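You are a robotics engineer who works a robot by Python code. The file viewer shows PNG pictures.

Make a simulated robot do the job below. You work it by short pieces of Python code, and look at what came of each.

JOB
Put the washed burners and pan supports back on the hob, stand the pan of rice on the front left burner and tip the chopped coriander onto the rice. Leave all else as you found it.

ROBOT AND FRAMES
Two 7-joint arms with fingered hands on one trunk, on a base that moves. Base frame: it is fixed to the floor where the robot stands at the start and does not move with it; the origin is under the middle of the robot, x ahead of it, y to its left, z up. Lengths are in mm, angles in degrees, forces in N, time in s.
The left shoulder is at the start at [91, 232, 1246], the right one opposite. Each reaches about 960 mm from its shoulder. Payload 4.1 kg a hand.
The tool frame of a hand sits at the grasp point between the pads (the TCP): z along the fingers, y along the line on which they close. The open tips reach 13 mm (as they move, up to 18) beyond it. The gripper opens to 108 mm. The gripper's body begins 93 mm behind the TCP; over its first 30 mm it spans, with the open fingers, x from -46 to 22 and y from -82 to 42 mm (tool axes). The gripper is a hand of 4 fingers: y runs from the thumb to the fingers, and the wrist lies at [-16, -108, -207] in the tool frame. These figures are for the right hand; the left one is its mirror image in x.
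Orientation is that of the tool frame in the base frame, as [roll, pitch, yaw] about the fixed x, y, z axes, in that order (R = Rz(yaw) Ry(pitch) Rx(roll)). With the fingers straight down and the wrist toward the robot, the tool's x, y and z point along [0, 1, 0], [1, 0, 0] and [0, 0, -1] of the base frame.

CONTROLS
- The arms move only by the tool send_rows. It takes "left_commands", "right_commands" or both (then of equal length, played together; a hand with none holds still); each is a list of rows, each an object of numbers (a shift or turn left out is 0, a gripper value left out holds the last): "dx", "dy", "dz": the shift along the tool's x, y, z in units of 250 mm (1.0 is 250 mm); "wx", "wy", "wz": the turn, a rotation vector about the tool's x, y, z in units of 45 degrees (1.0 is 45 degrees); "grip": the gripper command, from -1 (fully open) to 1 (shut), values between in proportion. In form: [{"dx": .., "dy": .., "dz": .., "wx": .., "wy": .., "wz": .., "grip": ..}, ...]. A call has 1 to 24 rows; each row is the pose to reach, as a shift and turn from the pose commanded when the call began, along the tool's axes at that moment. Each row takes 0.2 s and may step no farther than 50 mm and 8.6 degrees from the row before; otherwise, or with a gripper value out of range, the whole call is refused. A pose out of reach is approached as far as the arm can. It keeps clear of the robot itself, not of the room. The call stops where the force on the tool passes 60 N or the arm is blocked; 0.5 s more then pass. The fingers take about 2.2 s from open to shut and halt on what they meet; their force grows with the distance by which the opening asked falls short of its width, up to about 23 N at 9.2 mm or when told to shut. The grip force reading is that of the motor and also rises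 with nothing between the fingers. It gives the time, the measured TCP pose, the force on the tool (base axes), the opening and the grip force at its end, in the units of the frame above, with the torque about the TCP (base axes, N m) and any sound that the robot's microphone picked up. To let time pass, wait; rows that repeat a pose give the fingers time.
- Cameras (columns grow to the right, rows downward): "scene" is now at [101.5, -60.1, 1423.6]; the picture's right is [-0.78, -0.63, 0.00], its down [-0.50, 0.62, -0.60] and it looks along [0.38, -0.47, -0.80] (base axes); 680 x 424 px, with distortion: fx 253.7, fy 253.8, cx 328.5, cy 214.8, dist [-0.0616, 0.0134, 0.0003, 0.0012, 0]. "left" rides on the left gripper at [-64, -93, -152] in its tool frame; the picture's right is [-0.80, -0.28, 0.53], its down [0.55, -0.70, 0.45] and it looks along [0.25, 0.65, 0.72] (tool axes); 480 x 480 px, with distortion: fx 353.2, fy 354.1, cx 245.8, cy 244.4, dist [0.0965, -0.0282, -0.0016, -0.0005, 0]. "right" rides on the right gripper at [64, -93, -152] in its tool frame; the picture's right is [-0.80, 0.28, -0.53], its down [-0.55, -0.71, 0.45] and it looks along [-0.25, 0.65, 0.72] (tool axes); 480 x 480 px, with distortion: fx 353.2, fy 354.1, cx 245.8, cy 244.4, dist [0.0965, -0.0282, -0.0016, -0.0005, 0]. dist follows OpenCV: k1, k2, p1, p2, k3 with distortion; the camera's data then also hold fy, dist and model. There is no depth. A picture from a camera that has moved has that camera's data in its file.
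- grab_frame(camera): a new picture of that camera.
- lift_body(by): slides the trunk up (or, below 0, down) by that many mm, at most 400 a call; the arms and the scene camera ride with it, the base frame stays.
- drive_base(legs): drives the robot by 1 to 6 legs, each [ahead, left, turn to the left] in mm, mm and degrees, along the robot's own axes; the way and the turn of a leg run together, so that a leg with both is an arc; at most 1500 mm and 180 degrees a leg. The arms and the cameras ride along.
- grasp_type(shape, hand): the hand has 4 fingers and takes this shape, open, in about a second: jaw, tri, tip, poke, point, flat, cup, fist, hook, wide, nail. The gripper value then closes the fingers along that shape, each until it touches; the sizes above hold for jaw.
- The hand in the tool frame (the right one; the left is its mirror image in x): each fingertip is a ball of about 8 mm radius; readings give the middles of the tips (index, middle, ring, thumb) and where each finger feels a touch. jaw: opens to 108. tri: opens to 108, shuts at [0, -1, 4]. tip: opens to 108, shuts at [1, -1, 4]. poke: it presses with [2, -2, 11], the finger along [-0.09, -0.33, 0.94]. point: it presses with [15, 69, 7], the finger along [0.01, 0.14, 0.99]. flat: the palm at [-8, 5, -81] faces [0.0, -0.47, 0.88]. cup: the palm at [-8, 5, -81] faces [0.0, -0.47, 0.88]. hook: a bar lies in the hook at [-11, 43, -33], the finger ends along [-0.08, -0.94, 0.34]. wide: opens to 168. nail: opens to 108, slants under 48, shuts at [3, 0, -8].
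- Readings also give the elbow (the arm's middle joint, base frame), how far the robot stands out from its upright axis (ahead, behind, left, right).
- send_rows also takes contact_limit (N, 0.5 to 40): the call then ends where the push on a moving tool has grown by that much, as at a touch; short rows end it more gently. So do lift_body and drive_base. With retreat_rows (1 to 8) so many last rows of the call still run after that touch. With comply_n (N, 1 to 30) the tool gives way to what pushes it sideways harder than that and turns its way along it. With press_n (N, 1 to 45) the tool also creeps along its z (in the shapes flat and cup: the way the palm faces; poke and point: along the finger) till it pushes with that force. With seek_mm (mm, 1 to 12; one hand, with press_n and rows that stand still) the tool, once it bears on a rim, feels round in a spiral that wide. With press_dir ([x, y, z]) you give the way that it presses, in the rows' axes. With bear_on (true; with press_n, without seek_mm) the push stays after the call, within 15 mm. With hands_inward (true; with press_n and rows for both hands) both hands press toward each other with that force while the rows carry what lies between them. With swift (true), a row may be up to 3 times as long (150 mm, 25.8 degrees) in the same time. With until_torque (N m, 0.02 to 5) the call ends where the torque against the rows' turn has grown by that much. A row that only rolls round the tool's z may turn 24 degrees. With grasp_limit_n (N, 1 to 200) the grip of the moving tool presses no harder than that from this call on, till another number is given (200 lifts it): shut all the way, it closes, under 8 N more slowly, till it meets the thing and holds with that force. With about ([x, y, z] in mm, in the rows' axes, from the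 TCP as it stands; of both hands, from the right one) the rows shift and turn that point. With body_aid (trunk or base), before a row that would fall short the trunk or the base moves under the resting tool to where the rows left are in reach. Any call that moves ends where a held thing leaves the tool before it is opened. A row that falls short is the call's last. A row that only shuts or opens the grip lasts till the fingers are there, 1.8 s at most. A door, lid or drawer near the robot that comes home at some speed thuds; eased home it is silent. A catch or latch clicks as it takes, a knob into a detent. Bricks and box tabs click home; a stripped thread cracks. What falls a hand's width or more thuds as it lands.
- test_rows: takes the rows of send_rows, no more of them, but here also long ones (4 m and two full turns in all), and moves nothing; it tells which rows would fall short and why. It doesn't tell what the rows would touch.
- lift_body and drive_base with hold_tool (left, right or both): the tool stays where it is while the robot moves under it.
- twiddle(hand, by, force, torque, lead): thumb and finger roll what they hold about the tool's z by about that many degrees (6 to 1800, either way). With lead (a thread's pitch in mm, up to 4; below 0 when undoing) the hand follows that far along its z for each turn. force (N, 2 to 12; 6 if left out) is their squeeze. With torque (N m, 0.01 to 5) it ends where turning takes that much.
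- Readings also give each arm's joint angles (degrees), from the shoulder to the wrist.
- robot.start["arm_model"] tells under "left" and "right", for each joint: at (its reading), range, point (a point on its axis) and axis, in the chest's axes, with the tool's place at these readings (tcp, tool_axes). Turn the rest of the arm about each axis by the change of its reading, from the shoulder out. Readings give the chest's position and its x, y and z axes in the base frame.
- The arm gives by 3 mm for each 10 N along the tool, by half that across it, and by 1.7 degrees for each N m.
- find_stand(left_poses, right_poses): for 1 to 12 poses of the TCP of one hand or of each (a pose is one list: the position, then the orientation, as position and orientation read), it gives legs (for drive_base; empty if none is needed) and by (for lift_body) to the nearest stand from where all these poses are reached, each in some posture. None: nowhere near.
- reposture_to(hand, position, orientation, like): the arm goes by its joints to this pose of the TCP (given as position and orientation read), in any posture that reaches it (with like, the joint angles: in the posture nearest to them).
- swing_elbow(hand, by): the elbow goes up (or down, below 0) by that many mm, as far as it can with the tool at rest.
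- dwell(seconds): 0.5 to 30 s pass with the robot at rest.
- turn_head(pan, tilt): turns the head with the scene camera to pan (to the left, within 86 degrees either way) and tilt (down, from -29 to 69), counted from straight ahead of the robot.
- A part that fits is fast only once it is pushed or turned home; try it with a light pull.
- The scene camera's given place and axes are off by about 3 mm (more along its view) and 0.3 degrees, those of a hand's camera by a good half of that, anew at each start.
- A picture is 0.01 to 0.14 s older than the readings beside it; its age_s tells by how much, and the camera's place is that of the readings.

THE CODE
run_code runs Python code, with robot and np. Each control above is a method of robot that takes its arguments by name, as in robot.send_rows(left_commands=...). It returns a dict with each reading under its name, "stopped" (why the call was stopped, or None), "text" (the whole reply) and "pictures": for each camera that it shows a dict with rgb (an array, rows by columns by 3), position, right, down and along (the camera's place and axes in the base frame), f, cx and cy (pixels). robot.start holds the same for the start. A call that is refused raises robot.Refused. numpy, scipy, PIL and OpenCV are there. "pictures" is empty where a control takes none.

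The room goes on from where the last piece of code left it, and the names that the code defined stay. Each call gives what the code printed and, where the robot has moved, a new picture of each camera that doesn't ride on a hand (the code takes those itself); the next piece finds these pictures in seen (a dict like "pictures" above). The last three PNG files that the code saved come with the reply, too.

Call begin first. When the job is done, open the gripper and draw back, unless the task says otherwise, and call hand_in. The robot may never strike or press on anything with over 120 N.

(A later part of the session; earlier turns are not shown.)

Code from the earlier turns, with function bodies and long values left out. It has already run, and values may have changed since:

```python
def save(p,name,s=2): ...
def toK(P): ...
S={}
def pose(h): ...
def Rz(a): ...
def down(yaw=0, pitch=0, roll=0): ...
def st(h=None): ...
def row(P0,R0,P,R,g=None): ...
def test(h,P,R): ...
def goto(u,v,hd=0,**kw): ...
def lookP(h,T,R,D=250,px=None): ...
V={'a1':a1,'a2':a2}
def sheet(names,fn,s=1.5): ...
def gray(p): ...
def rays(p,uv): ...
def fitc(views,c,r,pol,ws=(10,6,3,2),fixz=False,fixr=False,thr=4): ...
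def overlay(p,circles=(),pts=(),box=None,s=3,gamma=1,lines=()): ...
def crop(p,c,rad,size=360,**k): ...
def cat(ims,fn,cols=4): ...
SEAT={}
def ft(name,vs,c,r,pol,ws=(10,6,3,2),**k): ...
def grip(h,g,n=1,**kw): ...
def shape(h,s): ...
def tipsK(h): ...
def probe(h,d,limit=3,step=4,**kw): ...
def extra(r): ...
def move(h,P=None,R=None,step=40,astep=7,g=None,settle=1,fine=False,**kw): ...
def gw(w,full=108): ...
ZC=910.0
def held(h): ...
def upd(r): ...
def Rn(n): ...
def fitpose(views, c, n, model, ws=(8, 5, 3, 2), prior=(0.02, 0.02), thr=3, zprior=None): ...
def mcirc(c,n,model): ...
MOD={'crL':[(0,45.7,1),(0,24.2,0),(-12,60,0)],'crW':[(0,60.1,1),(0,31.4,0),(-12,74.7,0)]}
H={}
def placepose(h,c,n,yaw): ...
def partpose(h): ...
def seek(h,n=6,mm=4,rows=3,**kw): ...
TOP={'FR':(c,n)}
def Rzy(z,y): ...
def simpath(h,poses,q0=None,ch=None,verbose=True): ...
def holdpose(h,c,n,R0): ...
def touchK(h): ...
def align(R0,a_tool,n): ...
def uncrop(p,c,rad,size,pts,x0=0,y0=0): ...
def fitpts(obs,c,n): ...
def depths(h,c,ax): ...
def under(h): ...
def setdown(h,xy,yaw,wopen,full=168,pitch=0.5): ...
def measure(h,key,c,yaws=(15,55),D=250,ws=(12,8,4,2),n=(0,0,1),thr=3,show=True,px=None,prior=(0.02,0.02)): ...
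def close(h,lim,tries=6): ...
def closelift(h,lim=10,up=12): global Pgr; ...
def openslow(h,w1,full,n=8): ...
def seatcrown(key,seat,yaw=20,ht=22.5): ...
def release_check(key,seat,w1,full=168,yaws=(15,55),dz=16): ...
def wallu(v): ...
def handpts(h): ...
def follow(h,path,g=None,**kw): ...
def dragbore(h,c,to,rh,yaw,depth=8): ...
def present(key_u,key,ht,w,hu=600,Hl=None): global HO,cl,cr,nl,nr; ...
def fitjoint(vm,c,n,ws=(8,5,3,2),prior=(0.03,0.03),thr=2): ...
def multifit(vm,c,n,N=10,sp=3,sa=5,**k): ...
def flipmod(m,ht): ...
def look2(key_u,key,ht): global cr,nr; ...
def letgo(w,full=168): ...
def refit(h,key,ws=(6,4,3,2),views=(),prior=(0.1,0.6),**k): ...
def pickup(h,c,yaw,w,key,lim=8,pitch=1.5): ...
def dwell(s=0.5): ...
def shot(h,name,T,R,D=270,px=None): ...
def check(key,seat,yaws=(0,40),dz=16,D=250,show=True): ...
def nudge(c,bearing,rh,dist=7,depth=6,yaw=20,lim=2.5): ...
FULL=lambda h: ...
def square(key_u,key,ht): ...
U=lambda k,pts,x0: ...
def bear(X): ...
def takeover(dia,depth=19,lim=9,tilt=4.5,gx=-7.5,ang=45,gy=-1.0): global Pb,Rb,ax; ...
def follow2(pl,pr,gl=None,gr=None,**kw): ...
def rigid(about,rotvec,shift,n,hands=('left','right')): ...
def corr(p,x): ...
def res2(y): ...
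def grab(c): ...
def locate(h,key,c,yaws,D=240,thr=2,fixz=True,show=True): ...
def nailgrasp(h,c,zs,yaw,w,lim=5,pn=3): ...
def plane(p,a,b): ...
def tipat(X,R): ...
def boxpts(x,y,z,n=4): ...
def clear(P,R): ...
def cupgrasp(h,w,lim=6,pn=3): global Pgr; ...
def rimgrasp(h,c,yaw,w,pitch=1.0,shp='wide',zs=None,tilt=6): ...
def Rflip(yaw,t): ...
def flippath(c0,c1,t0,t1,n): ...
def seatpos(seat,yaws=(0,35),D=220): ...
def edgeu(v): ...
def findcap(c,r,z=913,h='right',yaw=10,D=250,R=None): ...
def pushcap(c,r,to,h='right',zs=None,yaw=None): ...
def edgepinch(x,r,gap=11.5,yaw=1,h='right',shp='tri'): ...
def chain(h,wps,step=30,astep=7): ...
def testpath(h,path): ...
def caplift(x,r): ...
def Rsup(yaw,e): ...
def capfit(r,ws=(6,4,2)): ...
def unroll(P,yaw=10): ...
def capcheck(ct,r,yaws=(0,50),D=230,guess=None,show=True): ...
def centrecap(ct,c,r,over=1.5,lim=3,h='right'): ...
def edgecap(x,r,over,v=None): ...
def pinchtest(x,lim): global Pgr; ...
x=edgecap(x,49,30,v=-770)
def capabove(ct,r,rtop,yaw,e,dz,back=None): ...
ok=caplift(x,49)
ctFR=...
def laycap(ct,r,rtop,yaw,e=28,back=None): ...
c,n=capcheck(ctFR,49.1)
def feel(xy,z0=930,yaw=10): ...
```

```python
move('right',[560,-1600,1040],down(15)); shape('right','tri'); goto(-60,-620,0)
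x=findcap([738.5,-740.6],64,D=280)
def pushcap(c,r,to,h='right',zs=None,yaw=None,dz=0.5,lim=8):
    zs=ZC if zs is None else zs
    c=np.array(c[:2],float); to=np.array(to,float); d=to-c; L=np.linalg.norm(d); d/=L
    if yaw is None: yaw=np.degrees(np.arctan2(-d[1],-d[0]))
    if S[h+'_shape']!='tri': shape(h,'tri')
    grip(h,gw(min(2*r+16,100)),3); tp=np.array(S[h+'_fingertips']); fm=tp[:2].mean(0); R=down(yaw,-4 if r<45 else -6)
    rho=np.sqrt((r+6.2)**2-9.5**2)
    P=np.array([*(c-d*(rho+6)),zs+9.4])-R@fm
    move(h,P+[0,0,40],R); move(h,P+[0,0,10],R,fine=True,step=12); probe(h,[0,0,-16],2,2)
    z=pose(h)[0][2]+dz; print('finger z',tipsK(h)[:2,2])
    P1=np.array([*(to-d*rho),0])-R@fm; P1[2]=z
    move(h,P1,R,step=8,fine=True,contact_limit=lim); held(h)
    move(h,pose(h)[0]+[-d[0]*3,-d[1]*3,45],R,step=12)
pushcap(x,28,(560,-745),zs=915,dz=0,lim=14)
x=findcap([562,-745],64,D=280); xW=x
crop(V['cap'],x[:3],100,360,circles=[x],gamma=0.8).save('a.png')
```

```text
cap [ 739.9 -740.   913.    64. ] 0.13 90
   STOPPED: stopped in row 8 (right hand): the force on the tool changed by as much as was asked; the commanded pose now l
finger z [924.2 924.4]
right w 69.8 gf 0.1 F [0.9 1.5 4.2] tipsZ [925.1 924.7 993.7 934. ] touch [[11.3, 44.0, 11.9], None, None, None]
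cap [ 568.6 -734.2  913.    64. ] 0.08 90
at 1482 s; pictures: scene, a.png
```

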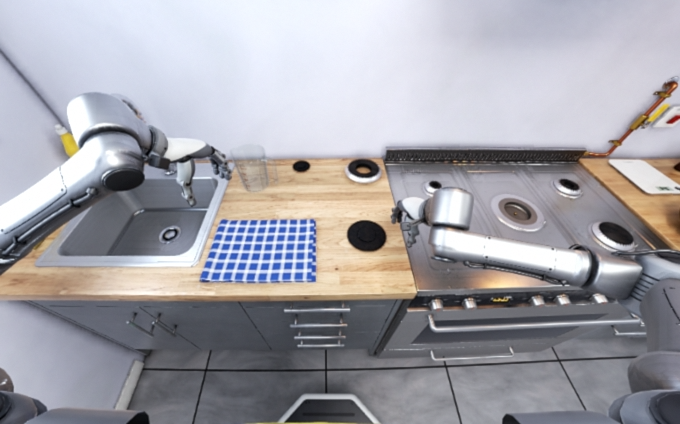

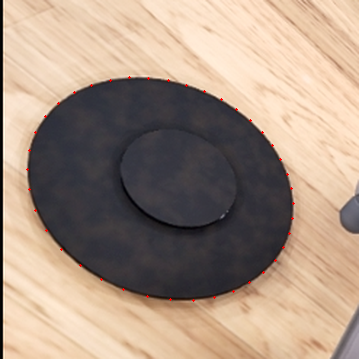

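```python
import inspect
st()
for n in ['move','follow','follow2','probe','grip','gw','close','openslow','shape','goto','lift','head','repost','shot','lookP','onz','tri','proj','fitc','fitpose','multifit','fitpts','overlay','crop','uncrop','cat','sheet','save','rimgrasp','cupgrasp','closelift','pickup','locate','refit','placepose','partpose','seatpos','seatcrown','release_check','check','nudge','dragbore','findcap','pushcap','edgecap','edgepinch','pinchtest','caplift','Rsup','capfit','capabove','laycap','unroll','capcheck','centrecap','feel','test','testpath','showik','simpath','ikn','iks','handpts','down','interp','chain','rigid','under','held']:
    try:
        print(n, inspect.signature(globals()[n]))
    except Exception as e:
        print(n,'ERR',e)
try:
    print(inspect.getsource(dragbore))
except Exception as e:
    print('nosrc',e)
print(MOD['crW'], SEAT, TOP, H)
p=grab('scene'); V['s_now']=p
save(crop(p,None) if False else p['rgb'],'a.png')
```

```text
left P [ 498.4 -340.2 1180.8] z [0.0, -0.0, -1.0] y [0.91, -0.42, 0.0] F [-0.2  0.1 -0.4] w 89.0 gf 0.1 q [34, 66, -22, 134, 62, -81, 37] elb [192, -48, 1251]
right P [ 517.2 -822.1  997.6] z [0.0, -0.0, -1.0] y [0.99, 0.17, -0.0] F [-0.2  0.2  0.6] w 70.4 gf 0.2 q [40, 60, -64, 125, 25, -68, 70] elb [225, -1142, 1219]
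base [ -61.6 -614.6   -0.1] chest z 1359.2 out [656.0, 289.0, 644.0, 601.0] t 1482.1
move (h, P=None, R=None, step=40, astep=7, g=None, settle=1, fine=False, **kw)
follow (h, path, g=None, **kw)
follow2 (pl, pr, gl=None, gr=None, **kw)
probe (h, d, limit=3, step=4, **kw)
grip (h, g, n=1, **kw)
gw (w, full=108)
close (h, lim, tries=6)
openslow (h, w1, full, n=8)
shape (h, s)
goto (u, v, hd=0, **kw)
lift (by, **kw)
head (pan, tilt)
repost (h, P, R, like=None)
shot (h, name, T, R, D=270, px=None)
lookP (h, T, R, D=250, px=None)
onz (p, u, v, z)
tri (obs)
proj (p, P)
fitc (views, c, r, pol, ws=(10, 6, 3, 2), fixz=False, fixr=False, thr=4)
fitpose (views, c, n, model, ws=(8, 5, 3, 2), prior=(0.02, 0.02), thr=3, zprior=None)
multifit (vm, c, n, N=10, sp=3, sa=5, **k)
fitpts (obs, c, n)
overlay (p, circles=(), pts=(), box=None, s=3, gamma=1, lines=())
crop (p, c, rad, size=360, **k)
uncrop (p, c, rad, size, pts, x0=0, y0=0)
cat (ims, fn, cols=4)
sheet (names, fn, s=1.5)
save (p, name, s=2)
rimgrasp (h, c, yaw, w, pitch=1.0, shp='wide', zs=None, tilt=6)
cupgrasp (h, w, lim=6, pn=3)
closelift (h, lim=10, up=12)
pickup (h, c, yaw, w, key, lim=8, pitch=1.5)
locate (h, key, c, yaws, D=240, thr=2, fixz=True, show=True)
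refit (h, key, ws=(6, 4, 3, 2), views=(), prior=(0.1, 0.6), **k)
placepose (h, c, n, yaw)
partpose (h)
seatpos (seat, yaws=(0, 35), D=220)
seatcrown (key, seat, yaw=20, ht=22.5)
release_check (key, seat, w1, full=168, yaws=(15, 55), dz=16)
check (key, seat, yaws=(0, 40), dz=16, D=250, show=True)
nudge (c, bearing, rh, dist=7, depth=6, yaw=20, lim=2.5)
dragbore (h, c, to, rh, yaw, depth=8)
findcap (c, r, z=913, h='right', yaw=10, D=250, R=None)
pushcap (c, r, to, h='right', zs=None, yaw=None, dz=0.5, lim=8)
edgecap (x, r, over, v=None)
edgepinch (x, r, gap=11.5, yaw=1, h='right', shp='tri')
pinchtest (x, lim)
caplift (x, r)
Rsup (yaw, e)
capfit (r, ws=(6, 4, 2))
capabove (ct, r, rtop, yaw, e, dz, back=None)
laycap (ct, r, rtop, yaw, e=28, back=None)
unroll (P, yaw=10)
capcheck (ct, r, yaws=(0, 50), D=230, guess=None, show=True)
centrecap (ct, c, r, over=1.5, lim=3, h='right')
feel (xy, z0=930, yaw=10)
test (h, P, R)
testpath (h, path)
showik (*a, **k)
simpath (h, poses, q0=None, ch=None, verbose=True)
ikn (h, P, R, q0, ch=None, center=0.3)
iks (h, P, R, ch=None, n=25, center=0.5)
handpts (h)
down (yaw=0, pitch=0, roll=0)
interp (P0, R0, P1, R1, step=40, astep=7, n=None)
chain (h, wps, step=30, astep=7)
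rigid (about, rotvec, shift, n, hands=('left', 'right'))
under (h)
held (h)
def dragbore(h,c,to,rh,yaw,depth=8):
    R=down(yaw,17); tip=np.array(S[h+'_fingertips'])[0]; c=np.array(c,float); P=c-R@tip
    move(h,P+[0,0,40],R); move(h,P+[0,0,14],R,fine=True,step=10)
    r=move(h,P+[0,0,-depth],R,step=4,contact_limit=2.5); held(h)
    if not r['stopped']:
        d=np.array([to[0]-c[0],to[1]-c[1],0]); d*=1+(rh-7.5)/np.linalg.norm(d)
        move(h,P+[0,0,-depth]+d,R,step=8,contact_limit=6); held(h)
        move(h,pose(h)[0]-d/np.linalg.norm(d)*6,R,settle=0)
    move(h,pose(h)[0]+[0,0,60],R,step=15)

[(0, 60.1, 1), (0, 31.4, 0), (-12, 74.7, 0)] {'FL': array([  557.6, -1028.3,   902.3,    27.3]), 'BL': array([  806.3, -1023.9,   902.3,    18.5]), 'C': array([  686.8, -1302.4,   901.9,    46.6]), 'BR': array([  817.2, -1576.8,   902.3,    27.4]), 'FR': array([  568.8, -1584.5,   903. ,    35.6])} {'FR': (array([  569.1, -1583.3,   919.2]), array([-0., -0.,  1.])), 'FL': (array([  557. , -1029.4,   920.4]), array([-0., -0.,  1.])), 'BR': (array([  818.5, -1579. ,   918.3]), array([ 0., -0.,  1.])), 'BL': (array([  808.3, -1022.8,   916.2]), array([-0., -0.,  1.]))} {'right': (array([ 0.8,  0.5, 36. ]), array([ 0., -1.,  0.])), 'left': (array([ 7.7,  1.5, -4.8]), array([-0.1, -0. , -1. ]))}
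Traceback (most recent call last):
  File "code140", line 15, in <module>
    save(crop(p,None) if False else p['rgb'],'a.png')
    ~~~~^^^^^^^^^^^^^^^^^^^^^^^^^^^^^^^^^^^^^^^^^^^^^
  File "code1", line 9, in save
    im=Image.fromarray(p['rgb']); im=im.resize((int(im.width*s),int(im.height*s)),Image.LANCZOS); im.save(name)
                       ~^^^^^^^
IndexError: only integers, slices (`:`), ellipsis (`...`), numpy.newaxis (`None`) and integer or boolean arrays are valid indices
at 1482 s; pictures: none, as the robot has not moved
```

```python
save(V['s_now'],'a.png')
```

```text
at 1482 s; pictures: a.png
```

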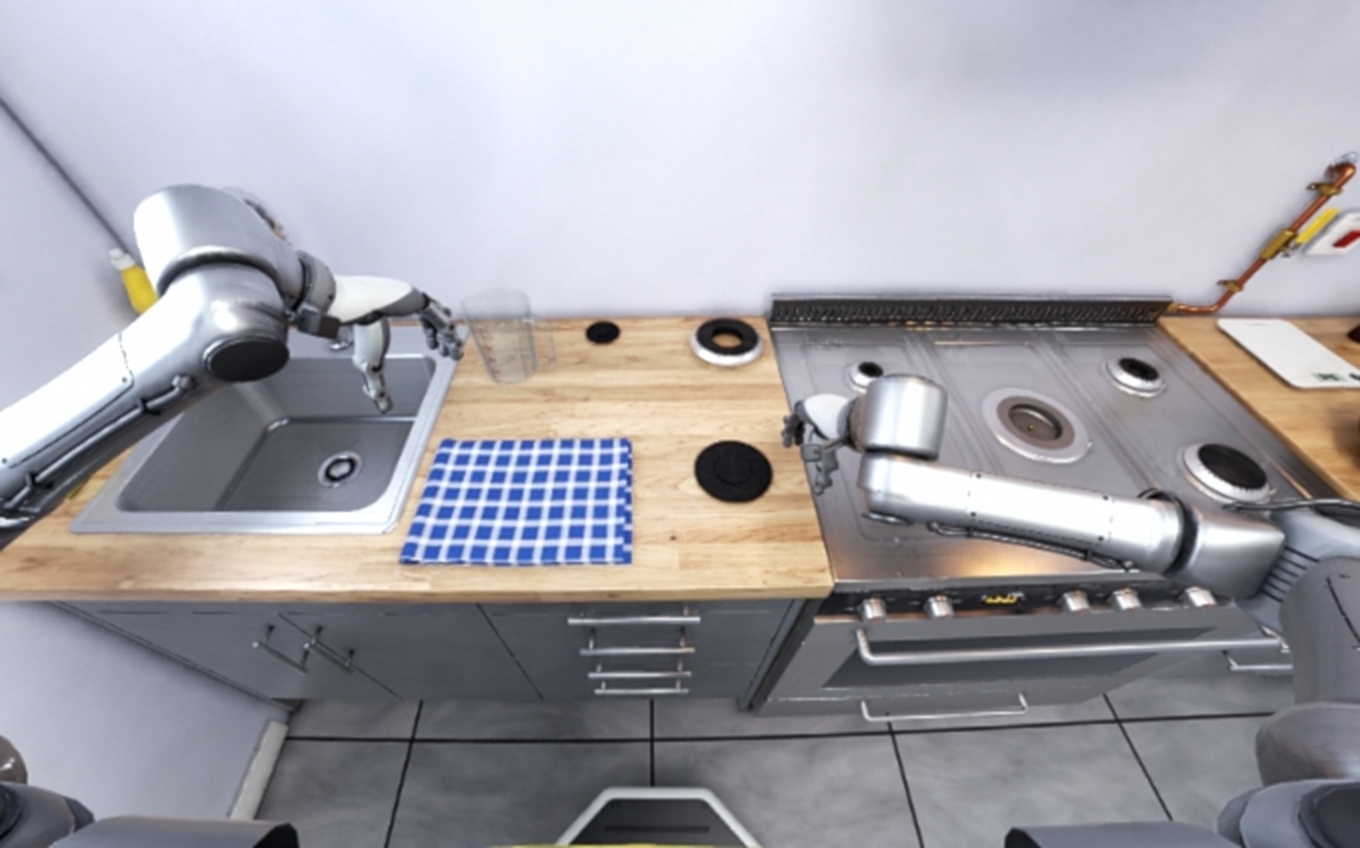

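```python
move('right',[520,-800,1060],down(10,10))
goto(35,-560); st()
cW=np.array([889,-750,934.])
for y in (20,):
    for pit in (0,17):
        P=lookP('right',cW,down(y,pit),260); print(P); print(test('right',P,down(y,pit)))
```

```text
left P [ 594.  -284.1 1180.3] z [0.0, -0.0, -1.0] y [0.91, -0.42, 0.0] F [0.1 0.8 0.3] w 89.0 gf 0.0 q [34, 66, -22, 134, 62, -81, 37] elb [284, 8, 1251]
right P [ 615.3 -747.  1060.7] z [0.17, 0.03, -0.99] y [0.97, 0.17, 0.17] F [-0.6 -0.1  0.4] w 70.4 gf 0.0 q [40, 61, -62, 132, 17, -71, 74] elb [324, -1091, 1226]
base [  36.1 -557.1   -0.1] chest z 1356.8 out [650.0, 289.0, 644.0, 605.0] t 1485.0
[ 868.4 -830.6 1001.1]
every row is in reach
right fingertips at the last pose, as now bent (base frame): [[1125.0, -451.0, 996.0], [1137.0, -464.0, 996.0], [1110.0, -510.0, 1061.0], [1068.0, -516.0, 999.0]]
[ 851.9 -836.6  984.5]
every row is in reach
right fingertips at the last pose, as now bent (base frame): [[1111.0, -462.0, 992.0], [1123.0, -475.0, 993.0], [1083.0, -533.0, 1040.0], [1056.0, -526.0, 970.0]]
at 1485 s; pictures: scene
```

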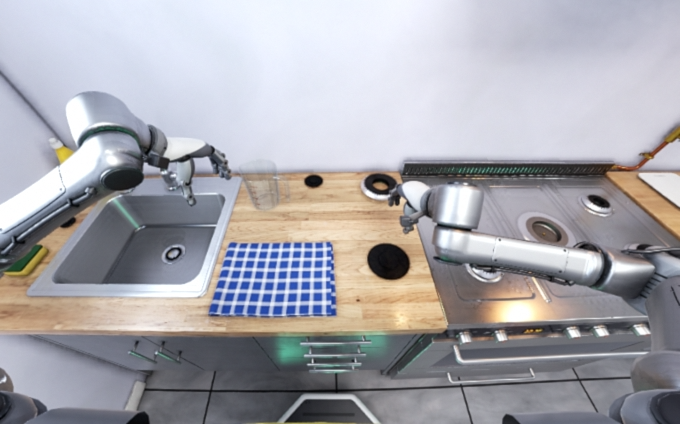

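```python
shape('right','poke'); dwell(1)
p=shot('right','w0',cW,down(20,12),260)
c,n=fitpose([p],cW,[0,0,1],MOD['crW'],ws=(16,10,6,3,2),thr=3,prior=(0.01,20),zprior=20)
print(c,n); cW=c
cat([crop(p,c,120,500,circles=mcirc(c,n,MOD['crW']),gamma=0.7)],'a.png')
```

```text
fit [ 888.3 -751.2  934. ] n [-0.004, -0.0, 1.0] med 0.18 in 230 / 238
[ 888.3 -751.2  934. ] [-0. -0.  1.]
at 1491 s; pictures: scene, a.png
```

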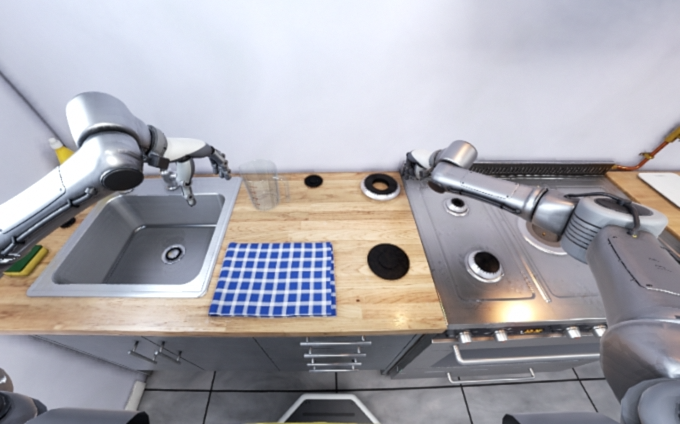

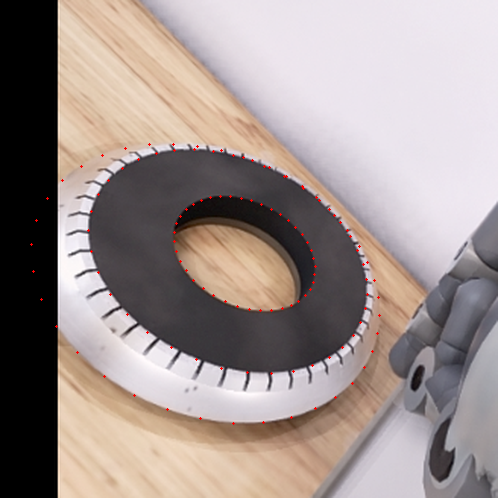

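```python
dragbore('right',cW,(765,-735),31.4,15)
cW=np.array([765,-735,934.])
cW=locate('right','crW',cW,(0,30),D=270)
```

```text
right w 0.0 gf 0.2 F [-0.4  0.7 -1.1] tipsZ [926.  975.7 984.1 970.2] touch None
right w 0.0 gf 0.0 F [0.2 0.6 0.4] tipsZ [927.  976.3 984.7 971.6] touch None
   fit [ 767.8 -734.   932.6] n [0.0, -0.0, 1.0] med 0.35 in 414 / 483
at 1507 s; pictures: scene, a.png
```

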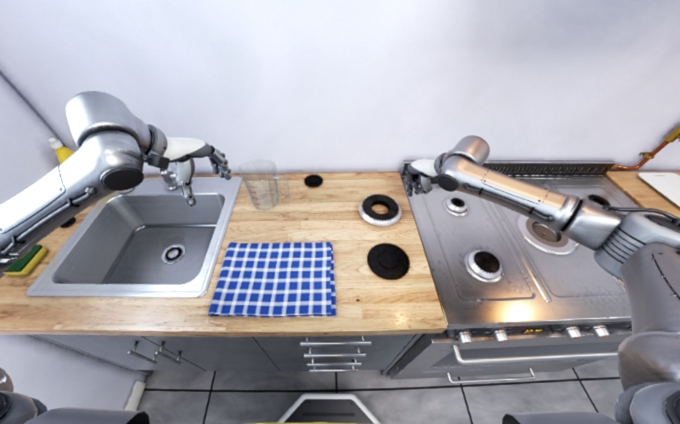

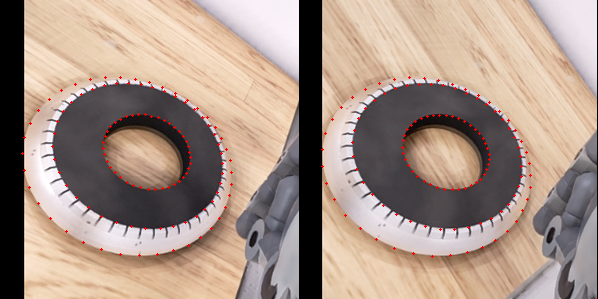

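```python
move('right',[700,-850,1050],down(10,5))
goto(15,-800); st()
shape('right','wide'); grip('right',-1,3); dwell(1)
print(S['right_fingertips'],S['right_grip_width'])
x=seatpos('C',yaws=(0,25),D=290); V['C1'],V['C2']=V['t0'],V['t1']
cat([crop(V[k],x[:3],130,420,circles=[x,(*x[:3],74.7)],gamma=0.7) for k in ('C1','C2')],'a.png'); st('right')
```

```text
left P [ 575.5 -530.  1179.8] z [0.0, 0.0, -1.0] y [0.91, -0.42, -0.0] F [-0.2  0.4  0.2] w 89.0 gf 0.1 q [34, 66, -22, 134, 62, -81, 37] elb [268, -234, 1254]
right P [  679.4 -1094.1  1049.8] z [0.09, 0.02, -1.0] y [0.98, 0.17, 0.09] F [-0.7  0.2 -0.4] w 0.0 gf 0.0 q [39, 64, -51, 114, 36, -58, 54] elb [290, -1349, 1244]
base [  12.1 -797.3    0.2] chest z 1357.1 out [710.0, 289.0, 642.0, 628.0] t 1510.1
[[9.3, 90.9, -19.3], [-10.2, 92.7, -19.3], [-28.6, 92.7, -24.0], [-10.6, -90.3, -15.6]] 165.9
seat [  688.9 -1303.7   902.3    46.7] 0.29 120
right P [  660.1 -1392.9   992.5] z [0.0, 0.0, -1.0] y [0.91, 0.42, 0.01] F [-0.4  0.  -0.6] w 165.9 gf 0.0 q [36, 77, -46, 77, 103, -42, -29] elb [244, -1387, 1303]
at 1517 s; pictures: scene, a.png
```

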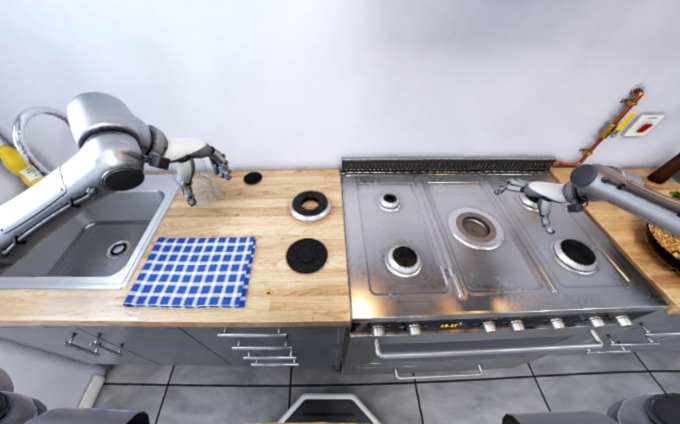

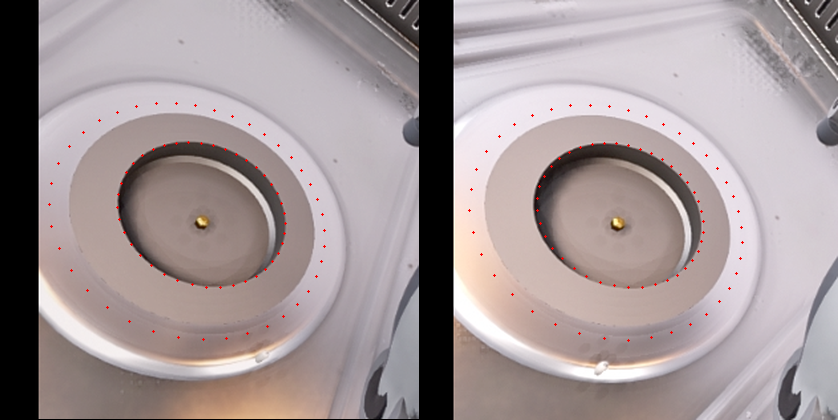

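```python
move('right',[700,-1000,1030],down(20))
cW=locate('right','crW',cW,(10,35),D=290)
rimgrasp('right',cW,22,168,pitch=1.0)
cat([overlay(grab('right'),s=1),crop(grab('scene'),cW,160,480)],'b.png'); st('right')
```

```text
fit [ 768.2 -734.   934.3] n [0.006, 0.0, 1.0] med 0.25 in 460 / 487
   STOPPED: stopped in row 7 (right hand): the force on the tool changed by as much as was asked; the commanded pose now l
right w 167.5 gf 0.0 F [ 0.2 -0.9  1.2] tipsZ [933.2 931.1 933.8 925.9] touch [None, None, None, [-6.2, -62.9, -21.2]]
radii [93.5 94.  96.6 88.4]
right P [ 766.4 -725.5  911.6] z [-0.03, 0.11, -0.99] y [0.93, 0.38, 0.02] F [ 0.2 -0.9  1.2] w 167.5 gf 0.0 q [57, 13, -67, 64, 35, -48, 50] elb [430, -1040, 1161]
at 1531 s; pictures: scene, a.png, b.png
```

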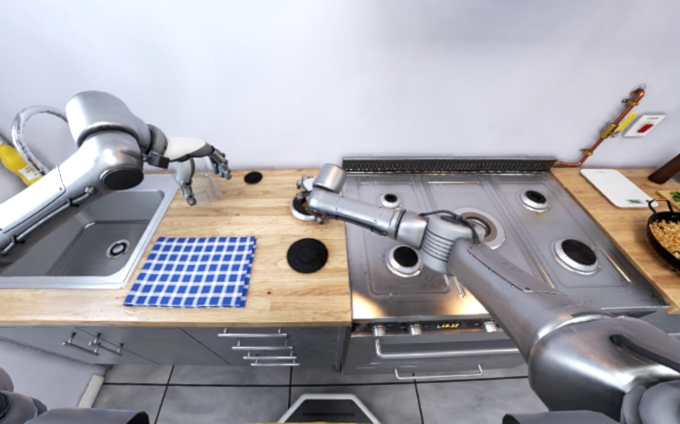

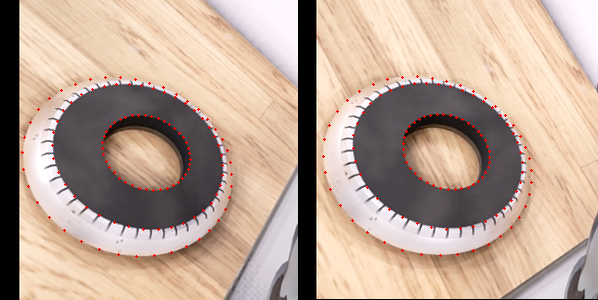

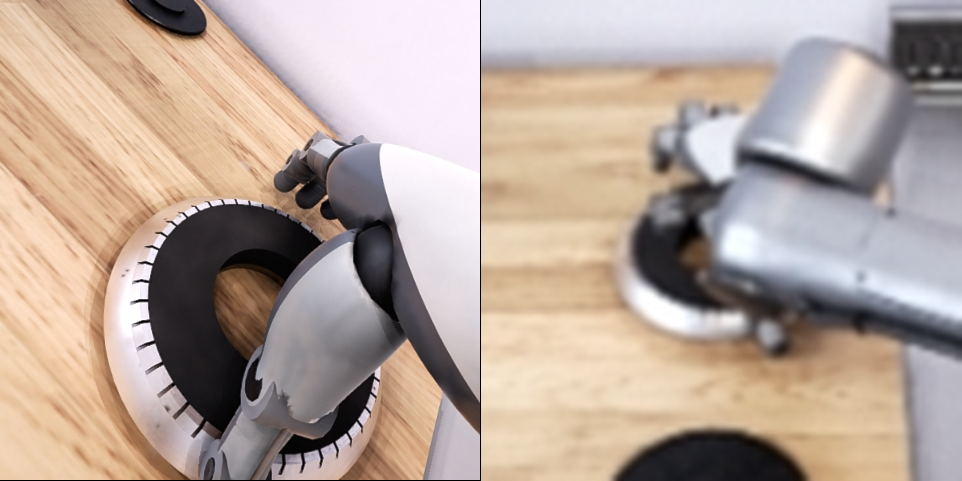

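```python
move('right',pose('right')[0]+[0,0,60],step=12)
shape('right','tri'); dwell(1)
for w in (60,45):
    grip('right',gw(w),3); dwell(0.5); print(w,S['right_grip_width'],S['right_fingertips'])
tp45=np.array(S['right_fingertips'])
grip('right',gw(62),3)
p=shot('right','w0',cW,down(20),280)
c,n=fitpose([p],cW,[0,0,1],MOD['crW'],ws=(8,6,3,2),thr=3,prior=(0.01,20),zprior=20); cW=c
```

```text
60 60.0 [[9.1, 37.4, 4.6], [-9.3, 37.9, 4.2], [-26.8, -8.4, -59.0], [-4.3, -38.4, 2.7]]
45 45.7 [[8.8, 29.9, 4.3], [-9.1, 29.7, 4.7], [-27.0, -8.0, -60.1], [-1.7, -30.2, 2.9]]
   fit [ 768.9 -732.1  934.3] n [0.007, -0.0, 1.0] med 0.18 in 228 / 238
at 1542 s; pictures: scene
```

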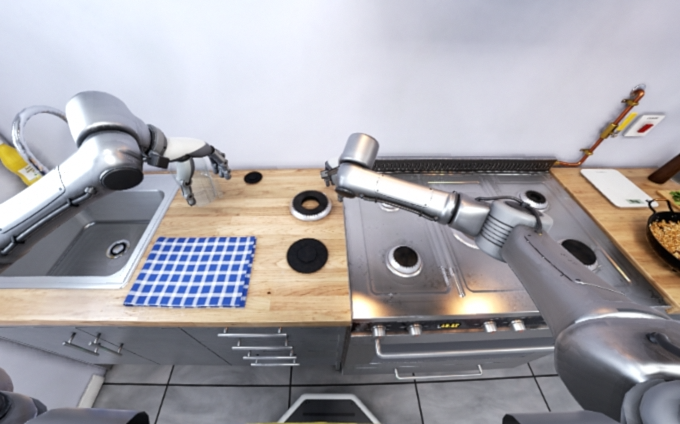

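```python
h='right'; yaw=20; R=down(yaw,0); d=Rz(yaw)@np.array([1.,0,0])
P=np.array([*(cW[:2]-d[:2]*52),ZC+8+4.5])
move(h,P+[0,0,50],R); move(h,P+[0,0,28],R,fine=True,step=12)
probe(h,[0,0,-34],2.5,3); held(h)
T=tipsK(h)-[cW[0],cW[1],0]; print(T, np.linalg.norm(T[:,:2],axis=1))
if tipsK(h)[:2,2].max()<920.5:
    move(h,pose(h)[0]+[0,0,0.5],settle=0)
    close(h,18); held(h); print(S['right_fingertips']); Pgr=pose(h)
    r=move(h,Pgr[0]+[0,0,10],step=3); held(h)
    H[h]=(Pgr[1].T@(cW-Pgr[0]),Pgr[1].T@np.array([0,0,1.]))
    dwell(1); print(toK(S['right_mean force']))
    c,n=refit(h,'crW',ws=(12,8,4,2),prior=(0.02,0.05))
    cat([overlay(V['g'],s=1,circles=mcirc(c,n,MOD['crW'])),crop(grab('scene'),cW,160,480)],'b.png')
```

```text
STOPPED: stopped in row 12 (right hand): the force on the tool changed by as much as was asked; the commanded pose now 
right w 60.9 gf 0.1 F [ 0.3  0.5 -0.1] tipsZ [919.2 919.  982.9 919.4] touch [None, [-14.2, 38.2, 13.6], None, None]
[[-15.4   5.1 919.2]
 [ -8.9 -12.2 919. ]
 [-47.8 -45.4 982.9]
 [-84.  -34.4 919.4]] [16.2 15.1 65.9 90.8]
right w 36.2 gf 18.4 F [0.5 0.8 0.5] tipsZ [918.3 918.9 987.3 919.5] touch [[10.7, 22.1, 6.6], [-10.2, 20.0, 3.5], None, [-0.5, -20.9, 1.7]]
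[[9.3, 25.6, 4.6], [-10.3, 25.6, 4.1], [-26.9, -6.5, -64.4], [-1.5, -27.6, 3.2]]
right w 36.2 gf 17.6 F [-0.9  0.4 -2.1] tipsZ [ 928.5  929.1 1004.3  930. ] touch [[8.4, 20.9, 3.3], [-10.4, 20.5, 3.2], None, [-0.8, -22.5, 1.3]]
[-0.1  0.1 -1.8]
   fit [ 769.1 -733.   945.6] n [-0.013, 0.12, 0.993] med 0.46 in 69 / 100
at 1552 s; pictures: scene, b.png
```

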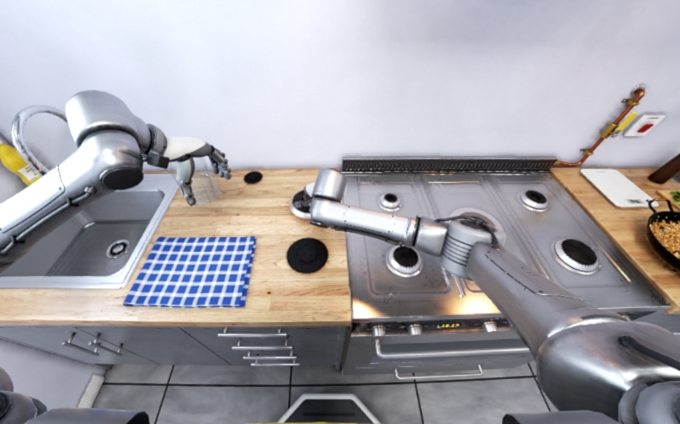

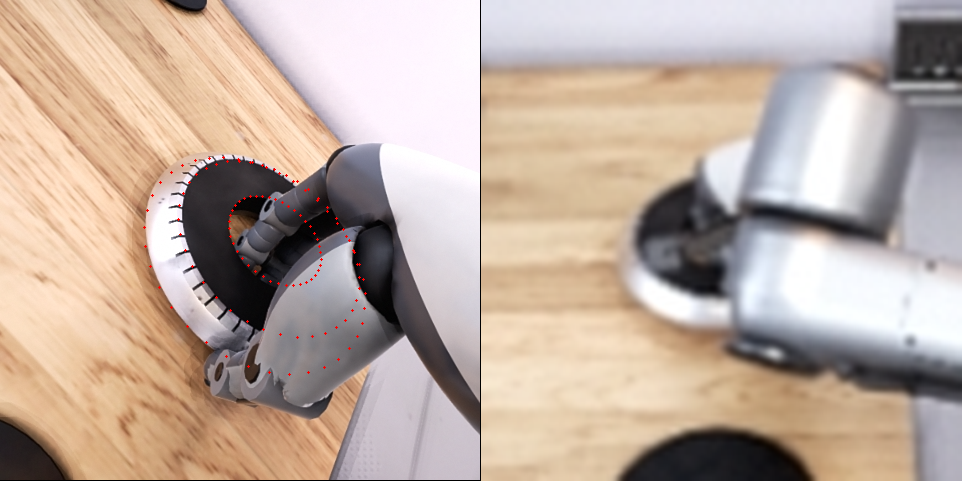

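```python
r=move(h,Pgr[0]+[0,0,24],step=4); held(h)
ims=[]
for i in range(2):
    dwell(1.5); print(toK(S['right_mean force']),S['right_touch'],S['right_grip_width'])
    g=grab(h); c0,n0=partpose(h)
    c,n=multifit([(g,MOD['crW'])],Pgr[0]*0+pose(h)[0]+pose(h)[1]@(Pgr[1].T@(cW-Pgr[0])),[0,0,1],N=10,sp=4,sa=6,thr=3,prior=(0.01,0.01))
    print(c,n)
    ims.append(overlay(g,box=(120,120,400,400),s=2,circles=mcirc(c,n,MOD['crW'])))
cat(ims,'b.png')
```

```text
right w 36.5 gf 18.6 F [ 0.7  0.7 -1.5] tipsZ [ 940.9  943.1 1017.4  943.2] touch [[9.3, 21.7, 3.7], [-8.7, 19.2, 3.7], None, [-0.5, -22.7, 0.9]]
[ 0.2 -0.1 -1.8] [[10.6, 21.2, 3.9], [-8.9, 20.1, 3.9], None, [-0.9, -21.8, 0.9]] 36.5
   mfit [ 772.1 -733.   954.3] [0.044, 0.001, 0.999] 117 141
   mfit [ 772.1 -733.   954.4] [0.044, 0.001, 0.999] 116 137
[ 772.1 -733.   954.3] [0. 0. 1.]
[ 0.2  0.1 -1.2] [[10.0, 15.0, 1.1], [-8.7, 13.7, 1.6], None, [-0.8, -22.1, -19.9]] 29.4
   mfit [ 768.7 -726.7  962.4] [0.085, -0.101, 0.991] 44 70
   mfit [ 778.7 -730.   962.3] [-0.013, 0.08, 0.997] 37 71
[ 768.7 -726.7  962.4] [ 0.1 -0.1  1. ]
at 1557 s; pictures: scene, b.png
```

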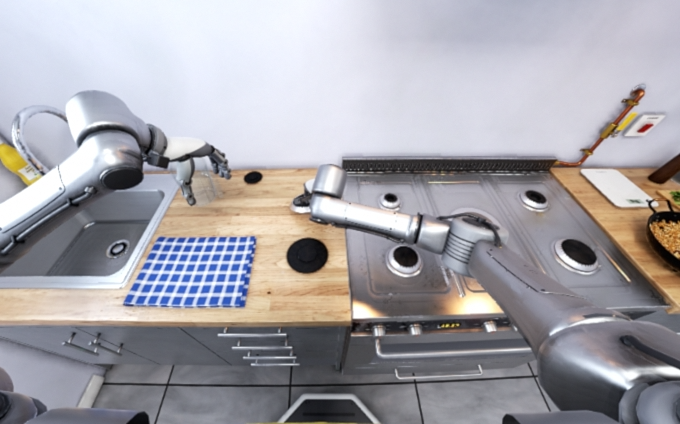

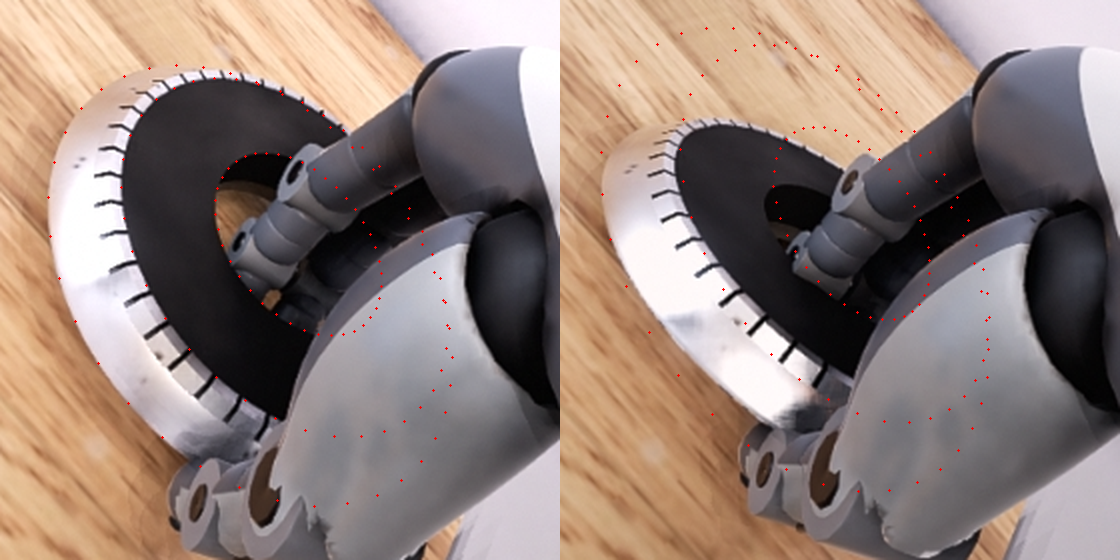

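```python
r=move(h,pose(h)[0]+[0,0,12],step=4); held(h)
ims=[]
for i in range(2):
    dwell(2); print(toK(S['right_mean force']),S['right_touch'],S['right_grip_width'],S['right_fingertips'])
    g=grab(h)
    c,n=multifit([(g,MOD['crW'])],cW+[8,3,22],[0.35,0.12,0.93],N=12,sp=6,sa=8,thr=3,prior=(0.01,0.01))
    print(c,n,np.degrees(np.arccos(n[2])))
    ims.append(overlay(g,box=(120,120,400,400),s=2,circles=mcirc(c,n,MOD['crW'])))
cat(ims,'b.png')
```

```text
right w 16.9 gf 18.0 F [0.3 0.3 0. ] tipsZ [ 957.7  958.6 1031.   959.8] touch [[11.7, 19.7, -21.9], [-11.6, 7.3, -5.4], [-29.3, 3.2, -38.2], [2.1, -18.9, -32.0]]
[ 0.2 -0.6  0.1] [[13.8, 19.8, -21.8], [-13.3, 8.8, -5.5], [-28.7, 3.1, -38.1], [2.4, -19.4, -32.1]] 14.0 [[10.1, 10.2, 3.2], [-10.2, 6.9, 1.4], [-27.0, -5.2, -71.1], [1.1, -9.8, 0.3]]
   mfit [ 779.1 -730.5  940. ] [0.398, 0.146, 0.906] 45 102
   mfit [ 775.  -726.4  953.6] [0.46, 0.234, 0.857] 40 94
[ 779.1 -730.5  940. ] [0.4 0.1 0.9] 25.098987251709737
[ 0.3 -0.6  0.3] [[11.7, 20.0, -22.2], [-12.6, 7.9, -4.8], [-28.8, 2.3, -37.9], [1.9, -19.0, -32.5]] 15.0 [[10.1, 10.2, 3.2], [-9.3, 6.5, 2.2], [-27.0, -5.2, -71.1], [1.2, -8.0, 0.5]]
   mfit [ 768.5 -728.1  951. ] [0.408, 0.239, 0.881] 43 92
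   mfit [ 782.8 -729.3  950. ] [-0.01, 0.332, 0.943] 40 66
[ 768.5 -728.1  951. ] [0.4 0.2 0.9] 28.230734455271698
at 1562 s; pictures: scene, b.png
```

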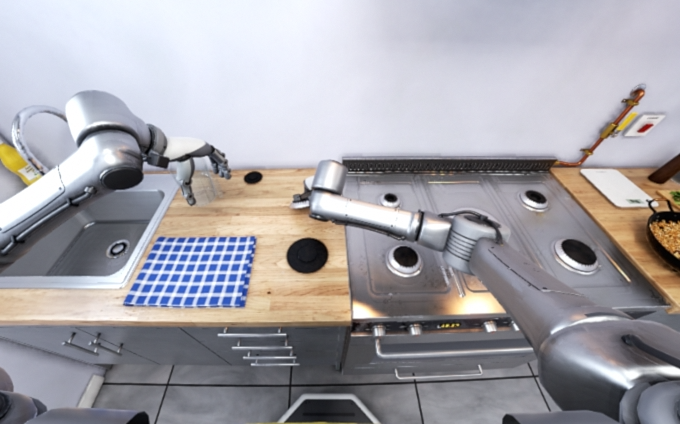

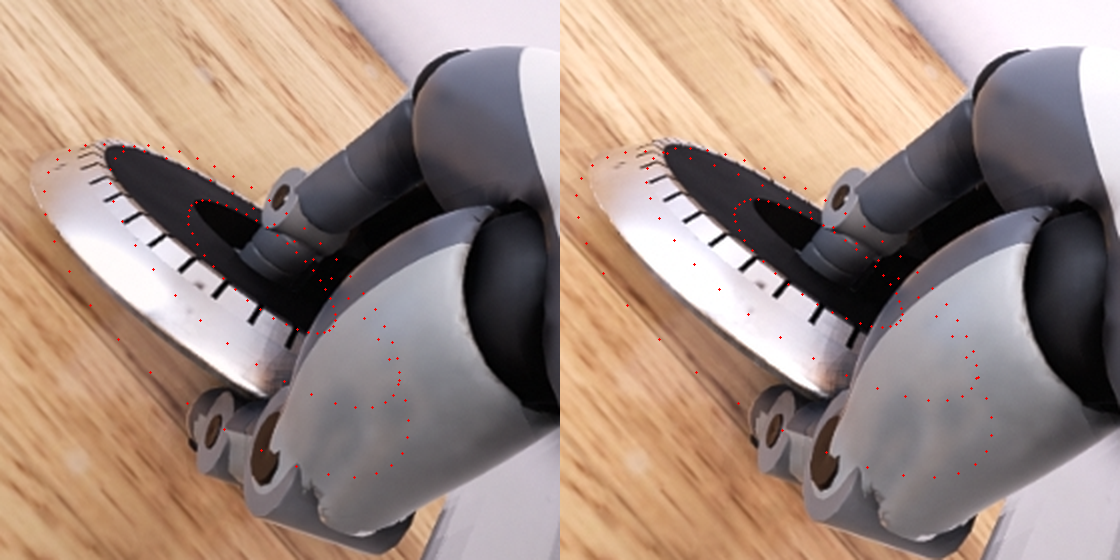

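```python
def rowsg(h,wps,**kw):
    # wps: list of (P,R,w) -> one call
    P,R=pose(h); full=FULL(h)
    rows=[row(P,R,p,r_,gw(w,full)) for p,r_,w in wps]
    r=upd(robot.send_rows(**{h+'_commands':rows},**kw)); extra(r); return r
P0,R0=Pgr
zs=np.interp(np.arange(14),[0,1,5,9,13],[36,36,24,12,2]); ws=np.interp(np.arange(14),[0,1,5,9,13],[18,22,31,38,44])
r=rowsg(h,[(P0+[0,0,z],R0,w) for z,w in zip(zs,ws)],contact_limit=8); held(h)
if not r['stopped']:
    openslow(h,60,108,5); held(h)
g=grab(h); c,n=multifit([(g,MOD['crW'])],cW,[0,0,1],N=8,sp=5,sa=3,thr=3,prior=(0.01,0.01)); print(c,n)
cat([overlay(g,box=(120,120,400,400),s=2,circles=mcirc(c,n,MOD['crW']))],'b.png')
```

```text
right w 44.9 gf 0.1 F [-0.  -0.4  0.5] tipsZ [919.7 919.8 984.4 921.2] touch [None, None, None, [-2.6, -24.2, 2.3]]
right w 58.9 gf 0.1 F [-0.3 -0.1  0.1] tipsZ [920.1 920.4 984.5 920.1] touch None
   mfit [ 766.7 -731.9  932.8] [-0.007, -0.0, 1.0] 120 146
   mfit [ 766.8 -731.8  932.8] [-0.008, 0.001, 1.0] 118 146
[ 766.7 -731.9  932.8] [-0. -0.  1.]
at 1568 s; pictures: scene, b.png
```

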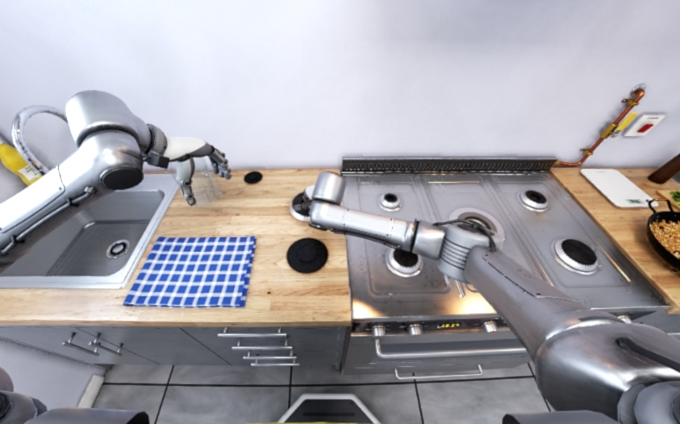

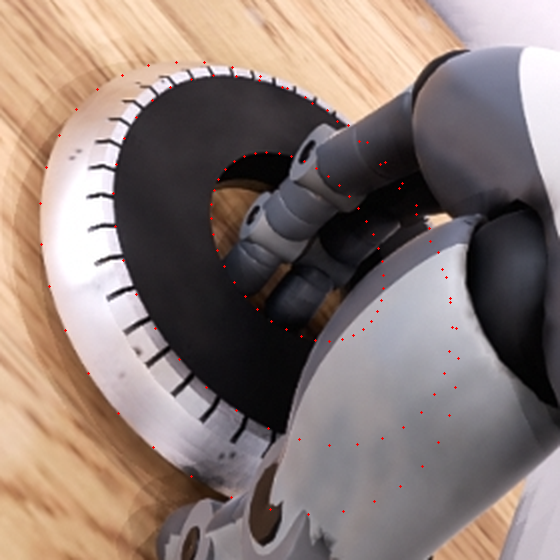

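```python
cW=np.array([766.9,-732.0,933.5])
R=down(yaw,-2.6); fm=np.array([0,25.6,4.4])
P=np.array([*(cW[:2]-d[:2]*26.4),918.6])-R@fm
ct=R.T@(cW-P)
sx=SEAT['C']; Pseat=np.array([sx[0],sx[1],917.])-R@ct
print(P,Pseat)
path=chain(h,[(P+[0,0,70],R),(np.array([700,-1000,P[2]+70]),R),(Pseat+[0,0,70],R),(Pseat,R)],45,7); print(len(path),testpath(h,path))
move(h,P+[0,0,3],R,fine=True); probe(h,[0,0,-7],2,1.5); held(h)
move(h,pose(h)[0]+[0,0,0.3],settle=0)
close(h,20); held(h); print(S['right_fingertips']); Pgr=pose(h)
r=move(h,Pgr[0]+[0,0,12],step=3); held(h)
H[h]=(Pgr[1].T@(cW-Pgr[0]),Pgr[1].T@np.array([0,0,1.]))
for i in range(3):
    dwell(1.5); print(toK(S['right_mean force']),S['right_touch'],S['right_grip_width'])
    g=grab(h); c,n=multifit([(g,MOD['crW'])],*partpose(h),N=5,sp=3,sa=4,thr=3,prior=(0.01,0.01))
cat([overlay(g,box=(120,120,400,400),s=2,circles=mcirc(c,n,MOD['crW']))],'b.png')
```

```text
[ 718.2 -749.7  924.2] [  640.3 -1321.4   907.7]
18 True
   STOPPED: stopped in row 5 (right hand): the force on the tool changed by as much as was asked; the commanded pose now l
right w 60.2 gf 0.0 F [0.1 0.3 0.2] tipsZ [918.4 918.7 984.9 922. ] touch [None, [-13.7, 36.9, 12.6], None, None]
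right w 34.2 gf 20.4 F [-0.3  0.6  3.1] tipsZ [920.4 920.4 992.2 924.9] touch [[9.7, 19.3, 4.1], [-12.1, 18.3, 7.0], None, [-1.5, -19.0, 5.7]]
[[8.8, 23.7, 3.9], [-8.5, 22.7, 3.9], [-26.6, -7.5, -66.6], [-1.1, -23.8, 1.7]]
right w 32.3 gf 19.9 F [-0.5  0.8 -2.2] tipsZ [ 932.7  933.  1009.   934.8] touch [[9.2, 19.2, 4.8], [-11.3, 18.5, 7.5], None, [-1.3, -19.5, 5.2]]
[ 0.  0. -2.] [[8.6, 19.3, 5.4], [-10.6, 18.0, 6.5], None, [-1.3, -19.8, 6.1]] 32.3
   mfit [ 764.3 -735.   948.1] [-0.136, -0.074, 0.988] 113 138
   mfit [ 765.4 -734.6  946.4] [-0.142, -0.101, 0.985] 99 136
[-0.  -0.1 -1.9] [[9.9, 18.1, 5.2], [-11.9, 17.7, 7.7], None, [-0.7, -20.0, 6.8]] 31.1
   mfit [ 764.2 -734.2  947.5] [-0.138, -0.057, 0.989] 112 140
   mfit [ 766.9 -733.3  944.9] [-0.139, -0.051, 0.989] 71 110
[-0.1 -0.1 -2. ] [[10.5, 19.3, 5.1], [-11.9, 18.2, 7.3], None, [-1.7, -18.9, 5.6]] 30.9
   mfit [ 764.  -734.2  947.5] [-0.139, -0.058, 0.989] 114 142
   mfit [ 764.2 -734.2  947.4] [-0.14, -0.058, 0.988] 113 142
at 1578 s; pictures: scene, b.png
```

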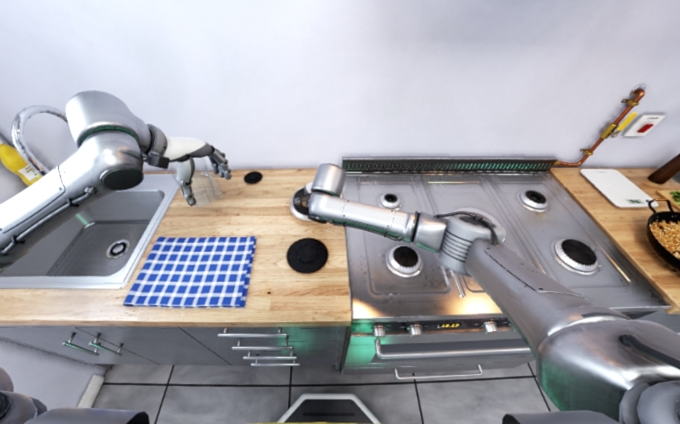

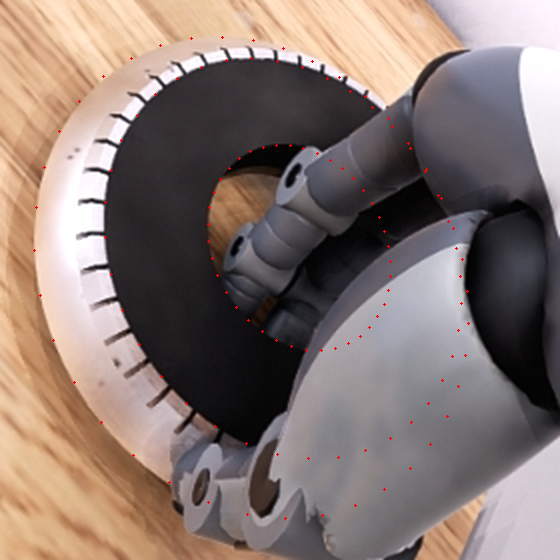

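```python
move(h,Pgr[0]+[0,0,3],step=3,contact_limit=3); openslow(h,60,108,7); held(h)
g=grab(h); c,n=multifit([(g,MOD['crW'])],cW,[0,0,1],N=6,sp=4,sa=2,thr=3,prior=(0.01,0.01)); cW=np.array([c[0],c[1],933.5])
R=down(yaw,-0.8)
P=np.array([*(cW[:2]-d[:2]*26.4),918.6])-R@fm
move(h,P+[0,0,3],R,fine=True); probe(h,[0,0,-7],2,1.5); held(h)
close(h,18); held(h); print(S['right_fingertips'],under(h)); Pgr=pose(h)
H[h]=(Pgr[1].T@(cW-Pgr[0]),Pgr[1].T@np.array([0,0,1.]))
r=move(h,Pgr[0]+[0,0,12],step=4,settle=0); held(h); un=under(h); print(un)
ok=(not r['stopped']) and un[3] is not None and un[3]>-1.2 and un[0] is not None
if ok:
    Ps,Rs=placepose(h,[sx[0],sx[1],917.],[0,0,1],yaw)
    path=chain(h,[(Pgr[0]+[-8,-30,55],R),(np.array([660,-1000,Pgr[0][2]+55]),R),(Ps+[0,60,62],Rs),(Ps+[0,0,30],Rs)],42,7)
    r=follow(h,path+path[-1:]); held(h); print(under(h))
    g=grab(h); c,n=fitpose([g],*partpose(h),MOD['crW'],ws=(8,5,3,2),prior=(0.02,0.05),thr=3)
    cat([overlay(g,box=(120,120,400,400),s=2,circles=mcirc(c,n,MOD['crW']))],'b.png')
    if not r['stopped'] and S['right_grip_width']>33 and n[2]>0.99:
        P_,R_=pose(h); H[h]=(R_.T@(c-P_),R_.T@n)
        Ps,Rs=placepose(h,[sx[0],sx[1],917.],[0,0,1],yaw)
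        move(h,Ps+[0,0,13],Rs,step=7); probe(h,[0,0,-20],2.5,3); held(h); print(partpose(h))
```

```text
right w 58.8 gf 0.1 F [0.8 0.4 0.2] tipsZ [922.  923.1 988.9 926.4] touch None
   mfit [ 764.4 -733.2  933.3] [-0.007, -0.002, 1.0] 127 148
   mfit [ 764.3 -733.2  933.4] [-0.006, -0.002, 1.0] 125 149
   STOPPED: stopped in row 3 (right hand): the force on the tool changed by as much as was asked; the commanded pose now l
right w 60.7 gf 0.1 F [-0.6 -0.1  0.1] tipsZ [917.5 917.6 983.  919.6] touch [[14.2, 39.5, 13.1], None, None, None]
right w 36.1 gf 18.0 F [0.1 0.6 0.2] tipsZ [917.8 918.  989.5 919.1] touch [[9.4, 21.6, 4.6], [-11.2, 19.1, 3.5], None, [-2.3, -22.8, 3.3]]
[[9.7, 25.8, 4.1], [-9.8, 23.7, 3.9], [-27.1, -7.2, -67.4], [-2.4, -28.3, 3.4]] [-0.5, 0.4, None, 0.1]
right w 36.1 gf 18.0 F [-0.2  0.1 -2.3] tipsZ [ 931.3  931.5 1006.5  932.8] touch [[10.7, 21.3, 4.0], [-10.8, 19.1, 3.8], None, [-1.8, -21.8, 3.1]]
[0.1, 0.1, None, 0.3]
right w 35.3 gf 18.4 F [ 0.1  0.3 -1. ] tipsZ [ 932.7  932.6 1007.8  933.6] touch [[10.4, 20.4, 4.0], [-9.6, 18.7, 3.5], None, [-2.7, -21.7, 1.5]]
[0.0, 0.6, None, 2.2]
   fit [  691.6 -1304.2   944.2] n [-0.075, 0.06, 0.995] med 0.49 in 80 / 107
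   STOPPED: stopped in row 6 (right hand): the force on the tool changed by as much as was asked; the commanded pose now l
right w 35.8 gf 17.4 F [ 0.1  0.1 -0.2] tipsZ [911.  908.9 983.6 914.4] touch [[10.5, 19.9, 4.6], [-10.3, 18.7, 4.1], None, [-1.8, -23.2, 3.3]]
(array([  688.1, -1303.6,   919.9]), array([-0., -0.,  1.]))
at 1596 s; pictures: scene, b.png
```

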